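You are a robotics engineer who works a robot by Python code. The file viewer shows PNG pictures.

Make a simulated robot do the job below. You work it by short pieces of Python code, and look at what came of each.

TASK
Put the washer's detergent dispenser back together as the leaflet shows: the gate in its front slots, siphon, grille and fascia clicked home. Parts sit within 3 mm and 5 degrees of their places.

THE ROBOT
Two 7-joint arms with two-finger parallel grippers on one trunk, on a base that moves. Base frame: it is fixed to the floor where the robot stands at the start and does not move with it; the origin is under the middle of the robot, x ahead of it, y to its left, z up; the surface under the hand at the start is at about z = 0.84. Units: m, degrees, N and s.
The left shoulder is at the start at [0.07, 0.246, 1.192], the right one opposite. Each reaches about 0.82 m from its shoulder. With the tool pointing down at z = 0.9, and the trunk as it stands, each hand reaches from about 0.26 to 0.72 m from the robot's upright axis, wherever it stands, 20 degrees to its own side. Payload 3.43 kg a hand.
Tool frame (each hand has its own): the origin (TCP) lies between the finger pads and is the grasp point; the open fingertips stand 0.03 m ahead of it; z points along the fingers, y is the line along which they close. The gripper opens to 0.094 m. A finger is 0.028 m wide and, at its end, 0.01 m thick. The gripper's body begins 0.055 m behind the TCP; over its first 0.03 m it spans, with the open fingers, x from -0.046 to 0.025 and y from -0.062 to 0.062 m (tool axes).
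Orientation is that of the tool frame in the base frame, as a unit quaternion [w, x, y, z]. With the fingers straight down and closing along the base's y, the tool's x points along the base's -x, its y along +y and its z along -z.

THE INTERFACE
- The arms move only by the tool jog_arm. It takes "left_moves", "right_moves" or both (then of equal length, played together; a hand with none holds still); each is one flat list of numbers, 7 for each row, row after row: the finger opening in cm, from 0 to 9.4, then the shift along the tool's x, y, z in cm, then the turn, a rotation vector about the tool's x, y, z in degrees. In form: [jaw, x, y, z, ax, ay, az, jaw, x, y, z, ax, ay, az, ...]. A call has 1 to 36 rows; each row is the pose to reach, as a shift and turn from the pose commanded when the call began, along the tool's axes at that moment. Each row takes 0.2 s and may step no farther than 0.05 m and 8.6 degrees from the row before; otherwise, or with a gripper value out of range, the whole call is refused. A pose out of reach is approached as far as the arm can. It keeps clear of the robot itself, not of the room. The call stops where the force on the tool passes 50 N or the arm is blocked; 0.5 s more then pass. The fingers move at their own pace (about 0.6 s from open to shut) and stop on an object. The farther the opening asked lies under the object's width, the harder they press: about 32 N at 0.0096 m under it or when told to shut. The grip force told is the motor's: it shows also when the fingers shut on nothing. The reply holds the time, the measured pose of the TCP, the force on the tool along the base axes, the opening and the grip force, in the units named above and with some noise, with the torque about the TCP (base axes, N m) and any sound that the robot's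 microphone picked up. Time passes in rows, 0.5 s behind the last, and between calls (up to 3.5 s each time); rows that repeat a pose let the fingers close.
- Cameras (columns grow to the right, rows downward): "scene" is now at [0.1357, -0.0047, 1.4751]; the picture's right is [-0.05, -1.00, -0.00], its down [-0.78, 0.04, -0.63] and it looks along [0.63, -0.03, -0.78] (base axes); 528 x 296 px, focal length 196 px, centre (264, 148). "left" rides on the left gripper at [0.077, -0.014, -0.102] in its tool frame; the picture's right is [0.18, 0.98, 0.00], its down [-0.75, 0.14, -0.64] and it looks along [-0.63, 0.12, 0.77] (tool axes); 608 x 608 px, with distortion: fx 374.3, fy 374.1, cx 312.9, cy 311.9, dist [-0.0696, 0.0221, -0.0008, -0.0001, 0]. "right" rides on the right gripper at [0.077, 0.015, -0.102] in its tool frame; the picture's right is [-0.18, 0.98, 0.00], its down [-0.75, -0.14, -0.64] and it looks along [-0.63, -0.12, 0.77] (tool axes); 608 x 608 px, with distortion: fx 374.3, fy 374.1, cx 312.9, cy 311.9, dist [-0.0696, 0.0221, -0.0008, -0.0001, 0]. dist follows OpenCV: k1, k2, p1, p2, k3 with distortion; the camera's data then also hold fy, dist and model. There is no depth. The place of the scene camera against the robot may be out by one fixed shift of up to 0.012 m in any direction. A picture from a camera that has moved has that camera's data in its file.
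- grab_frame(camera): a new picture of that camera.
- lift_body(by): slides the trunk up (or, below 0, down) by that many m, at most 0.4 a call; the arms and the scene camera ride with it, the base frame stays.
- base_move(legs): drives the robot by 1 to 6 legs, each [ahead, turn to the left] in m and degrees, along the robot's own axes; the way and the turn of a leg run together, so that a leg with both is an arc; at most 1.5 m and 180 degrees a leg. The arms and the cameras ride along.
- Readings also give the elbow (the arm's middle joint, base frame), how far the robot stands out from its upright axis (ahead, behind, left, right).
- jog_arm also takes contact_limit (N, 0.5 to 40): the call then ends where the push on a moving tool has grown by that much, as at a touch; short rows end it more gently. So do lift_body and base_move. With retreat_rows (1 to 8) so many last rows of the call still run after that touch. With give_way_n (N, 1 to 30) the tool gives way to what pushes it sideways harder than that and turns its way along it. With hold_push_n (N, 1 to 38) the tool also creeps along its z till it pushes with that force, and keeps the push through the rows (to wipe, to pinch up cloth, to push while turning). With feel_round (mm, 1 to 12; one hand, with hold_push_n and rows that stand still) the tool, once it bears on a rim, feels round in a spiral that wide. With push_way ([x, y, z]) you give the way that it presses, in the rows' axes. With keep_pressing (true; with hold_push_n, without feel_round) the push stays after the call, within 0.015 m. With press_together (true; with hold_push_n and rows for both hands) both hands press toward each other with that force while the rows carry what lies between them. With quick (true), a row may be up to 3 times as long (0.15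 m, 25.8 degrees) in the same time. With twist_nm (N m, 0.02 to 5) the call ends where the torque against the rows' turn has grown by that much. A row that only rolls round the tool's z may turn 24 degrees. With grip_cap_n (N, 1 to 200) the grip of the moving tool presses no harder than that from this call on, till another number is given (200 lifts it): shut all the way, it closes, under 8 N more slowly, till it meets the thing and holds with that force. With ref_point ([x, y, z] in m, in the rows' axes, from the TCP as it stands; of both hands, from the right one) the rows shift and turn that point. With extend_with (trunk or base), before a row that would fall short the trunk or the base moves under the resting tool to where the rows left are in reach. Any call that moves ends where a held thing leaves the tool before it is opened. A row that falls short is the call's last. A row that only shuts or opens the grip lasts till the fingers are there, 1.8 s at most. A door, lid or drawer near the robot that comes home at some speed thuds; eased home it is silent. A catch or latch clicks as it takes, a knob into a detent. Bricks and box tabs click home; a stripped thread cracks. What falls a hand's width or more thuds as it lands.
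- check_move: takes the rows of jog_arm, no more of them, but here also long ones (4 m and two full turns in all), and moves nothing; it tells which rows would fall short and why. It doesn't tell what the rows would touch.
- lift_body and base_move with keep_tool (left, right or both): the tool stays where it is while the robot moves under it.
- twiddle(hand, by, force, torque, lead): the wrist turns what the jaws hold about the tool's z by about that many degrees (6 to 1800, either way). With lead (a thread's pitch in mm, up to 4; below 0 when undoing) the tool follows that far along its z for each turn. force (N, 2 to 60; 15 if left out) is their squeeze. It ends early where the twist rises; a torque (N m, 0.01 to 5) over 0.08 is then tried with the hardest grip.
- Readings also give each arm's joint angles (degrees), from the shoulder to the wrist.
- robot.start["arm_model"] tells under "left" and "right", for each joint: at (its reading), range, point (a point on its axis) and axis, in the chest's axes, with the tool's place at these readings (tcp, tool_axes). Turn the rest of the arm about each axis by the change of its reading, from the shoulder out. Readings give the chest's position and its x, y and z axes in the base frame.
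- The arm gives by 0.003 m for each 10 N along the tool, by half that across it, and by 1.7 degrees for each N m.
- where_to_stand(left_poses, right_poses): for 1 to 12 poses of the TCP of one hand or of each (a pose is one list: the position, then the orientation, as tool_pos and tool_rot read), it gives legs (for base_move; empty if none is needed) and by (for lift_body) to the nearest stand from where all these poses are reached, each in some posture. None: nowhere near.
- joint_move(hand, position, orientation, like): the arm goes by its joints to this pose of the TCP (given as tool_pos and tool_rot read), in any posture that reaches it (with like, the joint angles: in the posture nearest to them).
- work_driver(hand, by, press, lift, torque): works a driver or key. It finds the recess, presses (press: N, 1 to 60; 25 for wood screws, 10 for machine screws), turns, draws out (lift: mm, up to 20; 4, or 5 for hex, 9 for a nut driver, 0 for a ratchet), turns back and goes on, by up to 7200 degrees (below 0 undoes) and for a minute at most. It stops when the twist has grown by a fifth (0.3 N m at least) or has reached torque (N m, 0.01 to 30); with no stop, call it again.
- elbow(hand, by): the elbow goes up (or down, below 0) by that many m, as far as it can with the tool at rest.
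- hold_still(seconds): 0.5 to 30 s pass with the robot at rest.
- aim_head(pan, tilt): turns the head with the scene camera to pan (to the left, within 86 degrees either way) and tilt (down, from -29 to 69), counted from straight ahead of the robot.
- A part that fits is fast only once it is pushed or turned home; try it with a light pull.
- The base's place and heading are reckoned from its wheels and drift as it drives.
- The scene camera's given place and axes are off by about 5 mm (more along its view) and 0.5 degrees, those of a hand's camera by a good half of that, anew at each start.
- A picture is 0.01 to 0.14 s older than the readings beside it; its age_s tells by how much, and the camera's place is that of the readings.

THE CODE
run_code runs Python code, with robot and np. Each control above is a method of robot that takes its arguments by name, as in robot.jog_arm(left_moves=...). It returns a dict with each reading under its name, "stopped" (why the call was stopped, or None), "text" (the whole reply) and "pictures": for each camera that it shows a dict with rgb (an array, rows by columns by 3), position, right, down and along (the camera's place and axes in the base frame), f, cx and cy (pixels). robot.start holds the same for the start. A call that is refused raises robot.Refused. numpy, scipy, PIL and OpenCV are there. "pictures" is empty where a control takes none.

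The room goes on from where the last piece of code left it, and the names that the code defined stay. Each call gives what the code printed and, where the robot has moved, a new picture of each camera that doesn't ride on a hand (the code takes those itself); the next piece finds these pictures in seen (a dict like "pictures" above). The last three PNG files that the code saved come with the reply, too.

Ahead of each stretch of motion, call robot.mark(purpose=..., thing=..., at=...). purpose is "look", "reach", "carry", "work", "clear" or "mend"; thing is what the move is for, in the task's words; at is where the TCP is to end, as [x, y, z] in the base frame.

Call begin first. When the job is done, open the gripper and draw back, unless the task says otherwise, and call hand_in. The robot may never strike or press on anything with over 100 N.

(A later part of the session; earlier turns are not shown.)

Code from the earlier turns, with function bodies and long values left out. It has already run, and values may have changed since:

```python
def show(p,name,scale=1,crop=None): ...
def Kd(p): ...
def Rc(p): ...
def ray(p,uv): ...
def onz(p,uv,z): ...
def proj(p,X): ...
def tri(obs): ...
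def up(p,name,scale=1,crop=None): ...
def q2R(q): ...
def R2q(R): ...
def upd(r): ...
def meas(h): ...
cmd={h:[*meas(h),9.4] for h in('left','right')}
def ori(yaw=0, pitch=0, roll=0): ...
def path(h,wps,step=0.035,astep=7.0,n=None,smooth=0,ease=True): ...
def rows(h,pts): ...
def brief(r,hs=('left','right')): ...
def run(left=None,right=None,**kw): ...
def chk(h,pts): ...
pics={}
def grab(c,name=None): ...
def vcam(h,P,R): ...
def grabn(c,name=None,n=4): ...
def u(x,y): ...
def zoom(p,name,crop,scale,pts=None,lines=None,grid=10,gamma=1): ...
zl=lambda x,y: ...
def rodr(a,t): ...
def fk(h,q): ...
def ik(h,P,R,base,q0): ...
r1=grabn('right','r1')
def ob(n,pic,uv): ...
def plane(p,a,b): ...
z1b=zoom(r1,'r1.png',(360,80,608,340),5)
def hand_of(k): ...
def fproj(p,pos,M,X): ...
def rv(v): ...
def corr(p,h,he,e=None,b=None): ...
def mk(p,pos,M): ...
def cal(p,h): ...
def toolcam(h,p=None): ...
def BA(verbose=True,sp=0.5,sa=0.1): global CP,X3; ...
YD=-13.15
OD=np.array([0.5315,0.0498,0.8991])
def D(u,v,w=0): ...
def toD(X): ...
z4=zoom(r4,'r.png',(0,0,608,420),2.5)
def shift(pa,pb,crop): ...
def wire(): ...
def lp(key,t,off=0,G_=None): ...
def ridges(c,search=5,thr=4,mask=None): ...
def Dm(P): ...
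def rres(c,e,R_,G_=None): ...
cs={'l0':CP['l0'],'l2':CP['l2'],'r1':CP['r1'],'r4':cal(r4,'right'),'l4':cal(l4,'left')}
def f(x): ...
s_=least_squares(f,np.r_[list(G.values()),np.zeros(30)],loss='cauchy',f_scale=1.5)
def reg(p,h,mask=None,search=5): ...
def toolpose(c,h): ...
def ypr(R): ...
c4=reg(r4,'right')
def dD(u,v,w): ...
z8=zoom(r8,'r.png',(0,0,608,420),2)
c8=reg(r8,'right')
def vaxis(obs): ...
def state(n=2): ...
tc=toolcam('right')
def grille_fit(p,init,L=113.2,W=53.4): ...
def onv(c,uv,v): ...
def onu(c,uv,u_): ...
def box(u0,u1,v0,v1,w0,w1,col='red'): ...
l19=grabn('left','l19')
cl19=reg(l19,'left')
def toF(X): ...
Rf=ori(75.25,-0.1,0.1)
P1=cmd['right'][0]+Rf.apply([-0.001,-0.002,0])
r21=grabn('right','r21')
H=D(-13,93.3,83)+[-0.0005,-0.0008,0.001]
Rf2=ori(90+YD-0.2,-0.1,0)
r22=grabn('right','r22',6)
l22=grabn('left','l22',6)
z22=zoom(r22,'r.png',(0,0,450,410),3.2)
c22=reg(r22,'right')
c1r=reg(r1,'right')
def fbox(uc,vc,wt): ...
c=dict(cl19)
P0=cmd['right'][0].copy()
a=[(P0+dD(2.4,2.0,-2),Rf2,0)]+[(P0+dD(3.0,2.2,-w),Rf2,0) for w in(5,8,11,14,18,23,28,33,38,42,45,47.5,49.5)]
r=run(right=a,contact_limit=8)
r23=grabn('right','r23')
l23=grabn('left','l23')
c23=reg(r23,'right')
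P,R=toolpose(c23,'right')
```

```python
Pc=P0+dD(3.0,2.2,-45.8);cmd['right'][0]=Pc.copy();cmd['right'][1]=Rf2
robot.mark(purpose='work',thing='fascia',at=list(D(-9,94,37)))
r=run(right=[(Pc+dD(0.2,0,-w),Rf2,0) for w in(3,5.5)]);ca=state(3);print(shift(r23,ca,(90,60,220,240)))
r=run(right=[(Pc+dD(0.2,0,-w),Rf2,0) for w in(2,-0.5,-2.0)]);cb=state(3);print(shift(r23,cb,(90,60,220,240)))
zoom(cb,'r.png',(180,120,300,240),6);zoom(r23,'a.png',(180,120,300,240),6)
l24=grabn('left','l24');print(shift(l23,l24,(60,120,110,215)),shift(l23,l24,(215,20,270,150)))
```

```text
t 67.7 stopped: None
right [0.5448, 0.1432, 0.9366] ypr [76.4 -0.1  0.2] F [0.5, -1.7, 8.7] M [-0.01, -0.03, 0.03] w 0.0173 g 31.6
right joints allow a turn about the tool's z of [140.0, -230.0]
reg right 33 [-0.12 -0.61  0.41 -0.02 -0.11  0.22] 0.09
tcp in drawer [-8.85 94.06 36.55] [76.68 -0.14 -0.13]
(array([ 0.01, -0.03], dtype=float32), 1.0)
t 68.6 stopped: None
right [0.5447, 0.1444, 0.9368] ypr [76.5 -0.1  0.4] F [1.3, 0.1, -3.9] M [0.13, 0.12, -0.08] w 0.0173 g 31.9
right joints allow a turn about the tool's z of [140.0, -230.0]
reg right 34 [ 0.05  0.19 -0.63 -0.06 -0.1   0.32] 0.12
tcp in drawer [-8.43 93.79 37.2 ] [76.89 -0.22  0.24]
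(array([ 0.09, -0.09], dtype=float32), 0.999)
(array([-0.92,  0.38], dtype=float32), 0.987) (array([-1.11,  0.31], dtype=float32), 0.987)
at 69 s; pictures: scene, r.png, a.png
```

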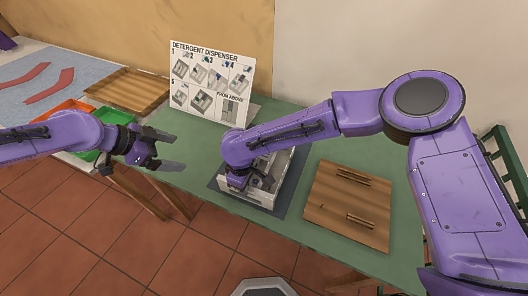

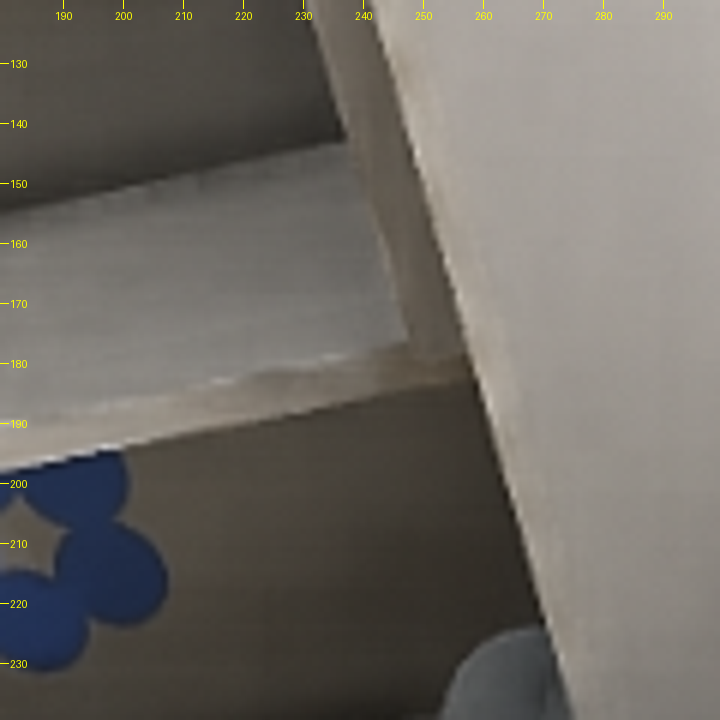

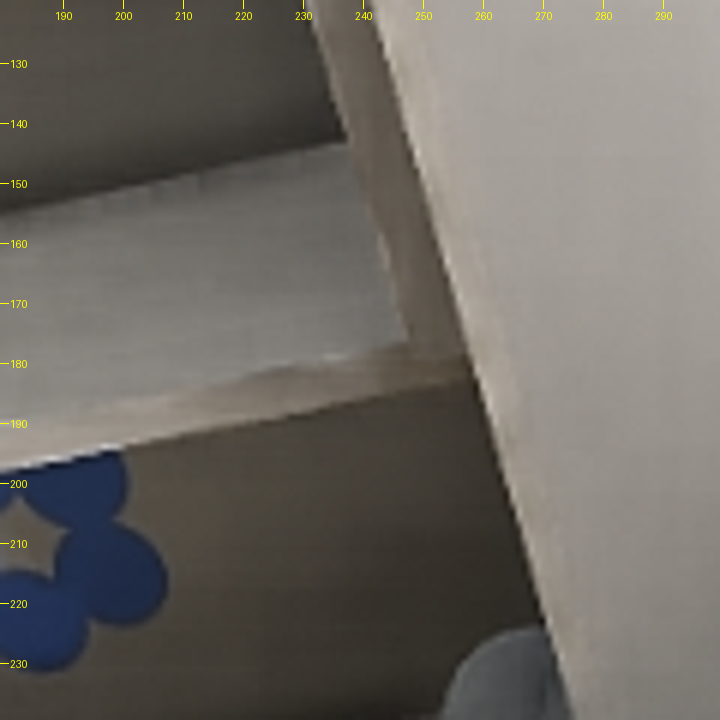

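```python
Q=Pc+dD(0.2,0,-0.3);E=np.array([0.59,0.0,1.09])
robot.mark(purpose='clear',thing='fascia',at=list(E))
a=[(Q,Rf2,0),(Q,Rf2,4.0),(Q,Rf2,4.0),(Q+[0,0,0.004],Rf2,4.4),(Q+[0,0,0.018],Rf2,5.0)]
sv=cmd['right'];cmd['right']=list(a[-1]);a+=path('right',[(Q+[0,0,0.06],Rf2,6.5),(E,Rf2,9.4)],step=0.026,smooth=1);cmd['right']=sv
r=run(right=a)
r25=grabn('right','r25'); l25=grabn('left','l25'); z25=zoom(r25,'r.png',(100,120,500,400),3.5); zl25=zoom(l25,'l.png',(50,15,390,280),4)
```

```text
t 72.2 stopped: None
right [0.5909, -0.0002, 1.0913] ypr [76.6 -0.1 -0.2] F [0.5, -0.6, 0.6] M [0.04, -0.01, 0.02] w 0.0919 g 0.1
right joints allow a turn about the tool's z of [210.0, -250.0]
at 72 s; pictures: scene, r.png, l.png
```

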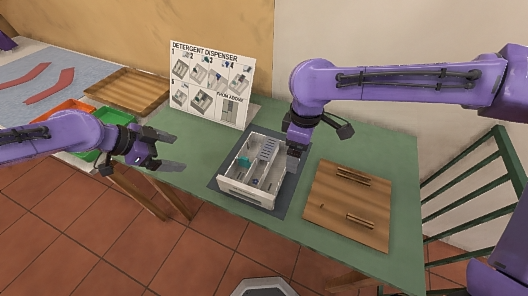

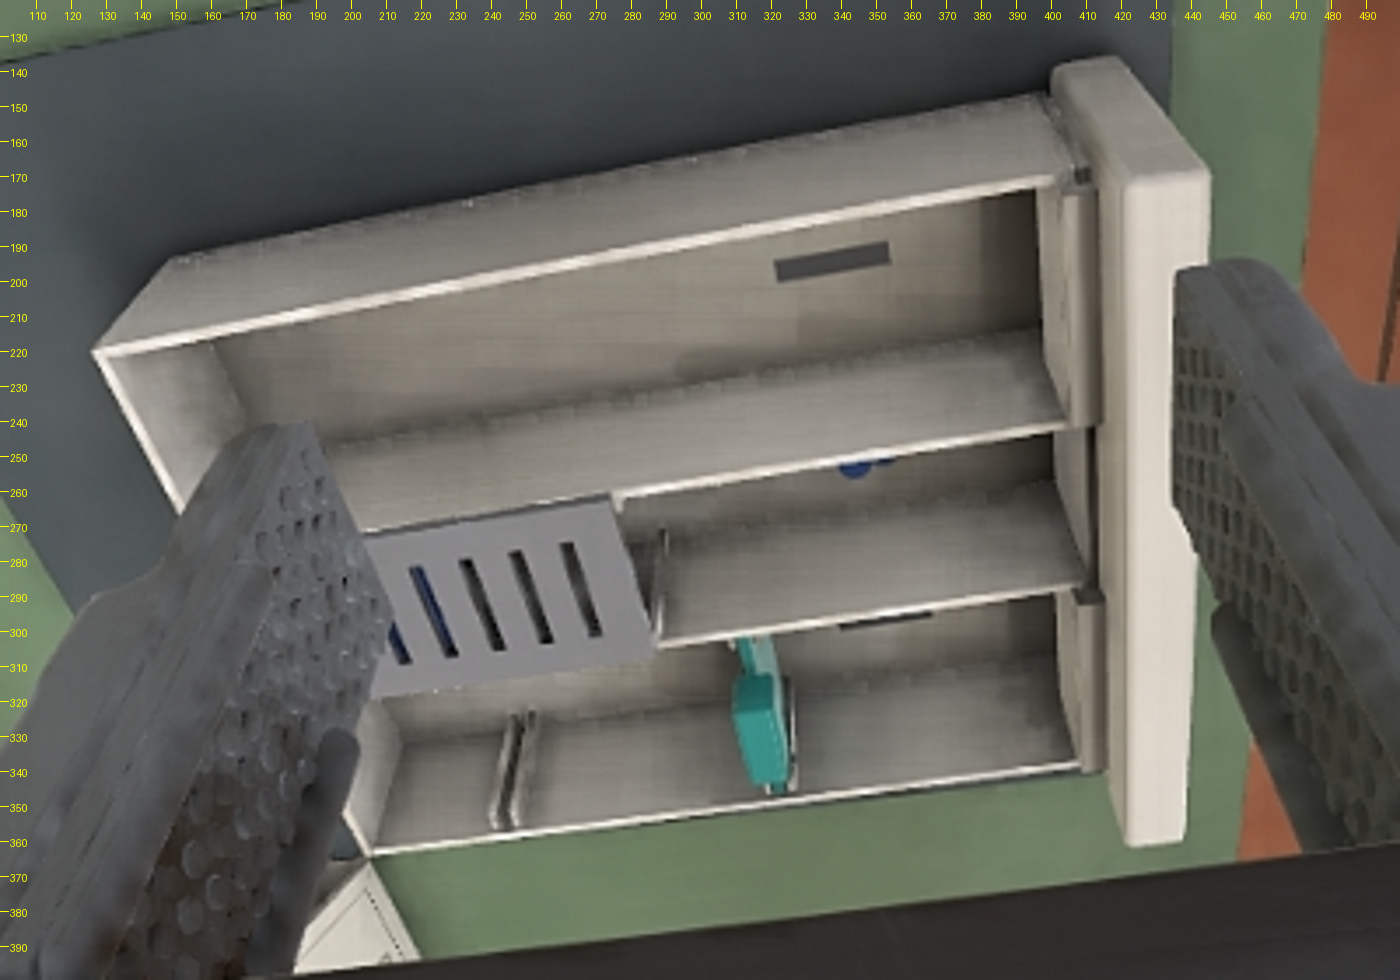

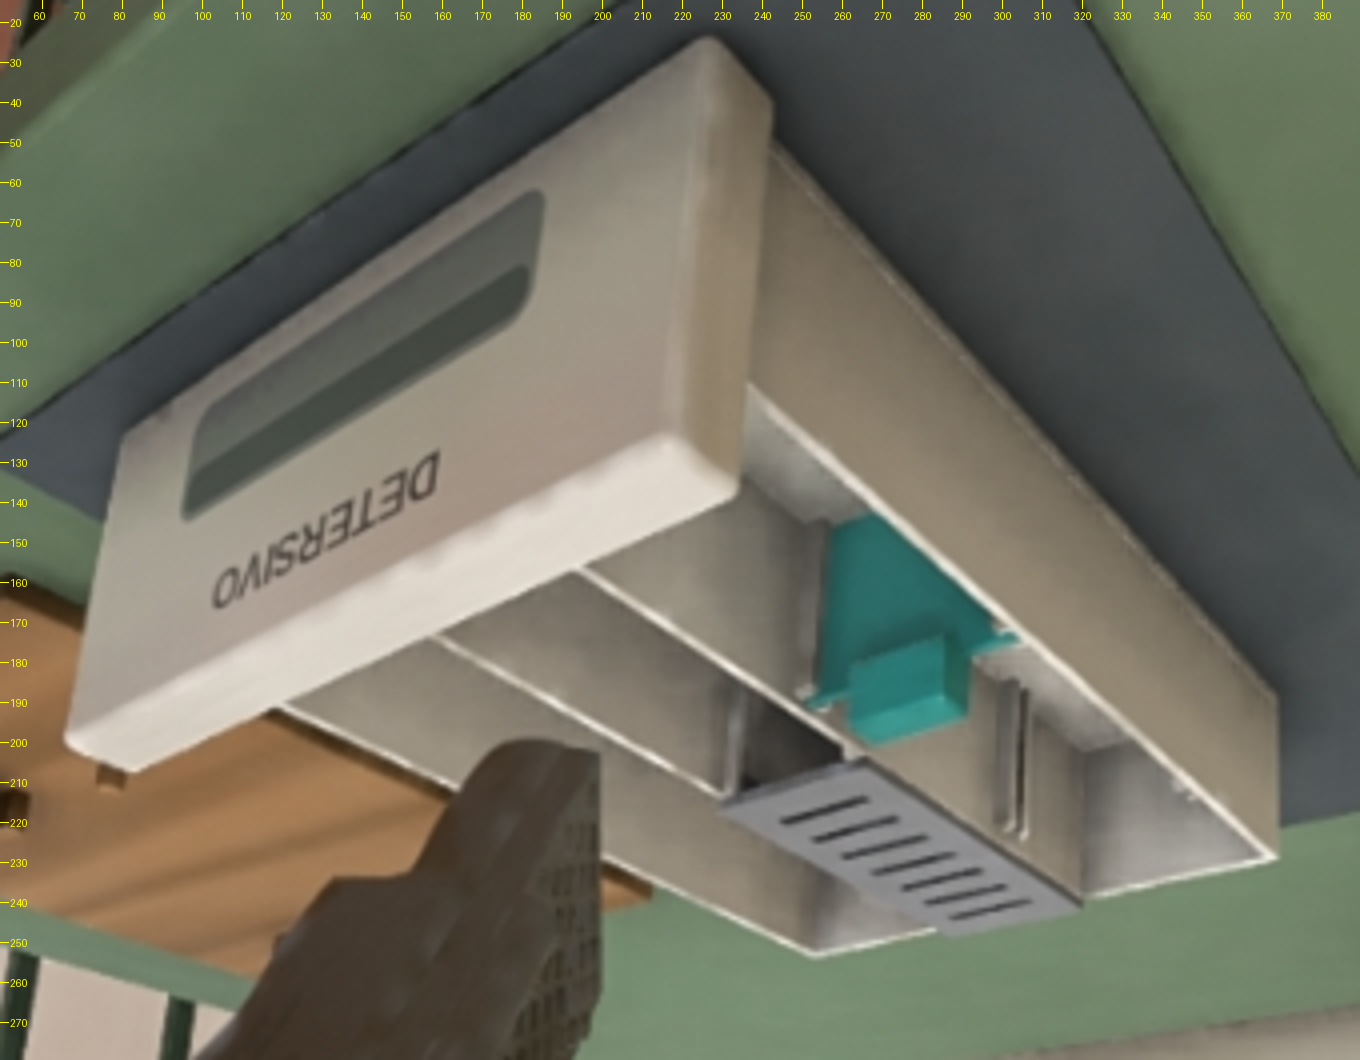

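```python
c25=reg(r25,'right',mask=lambda uv:uv[0]<395);cl25=reg(l25,'left')
for n,a,b in[('fascia top front L',(1187,841),(668,431)),('fascia top back L',(1126,848),(741,494)),('fascia top front R',(1213,172),(63,741)),('fascia top back R',(1123,181),(135,774)),('grille FR',(612,499),(717,810)),('grille FL',(659,657),(864,767)),('gate tab',(789,782),(946,700))]:
    X,e=tri([(c25,z25(*a)),(cl25,zl25(*b))]);print(n,toD(X).round(1),e)
```

```text
reg right 147 [ 0.28  0.47  0.31 -0.01 -0.05  0.55] 0.05
reg left 137 [-0.05 -1.32  1.03 -0.03  0.19  0.42] 0.05
fascia top front L [-18.3 193.1  29.1] [array([-0.6,  0.4]), array([-1.1, -0.6])]
fascia top back L [ -0.6 192.5  29.3] [array([-0.4,  0.3]), array([-0.7, -0.4])]
fascia top front R [-17.9  -5.1  29.2] [array([-0.8,  0.4]), array([-0.8, -0.1])]
fascia top back R [-0.3 -6.5 29.6] [array([-0.5,  0.3]), array([-0.5, -0.1])]
grille FR [124.   63.4   4.1] [array([-0.3,  0.3]), array([-0.3, -0.2])]
grille FL [124.  116.8   4.2] [array([-0.3,  0.4]), array([-0.4, -0.3])]
gate tab [ 95.1 164.7  12.2] [array([-0.4,  0.5]), array([-0.6, -0.5])]
at 72 s; pictures: none, as the robot has not moved
```

Request:
hand_in()

```text
Handed in.
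```

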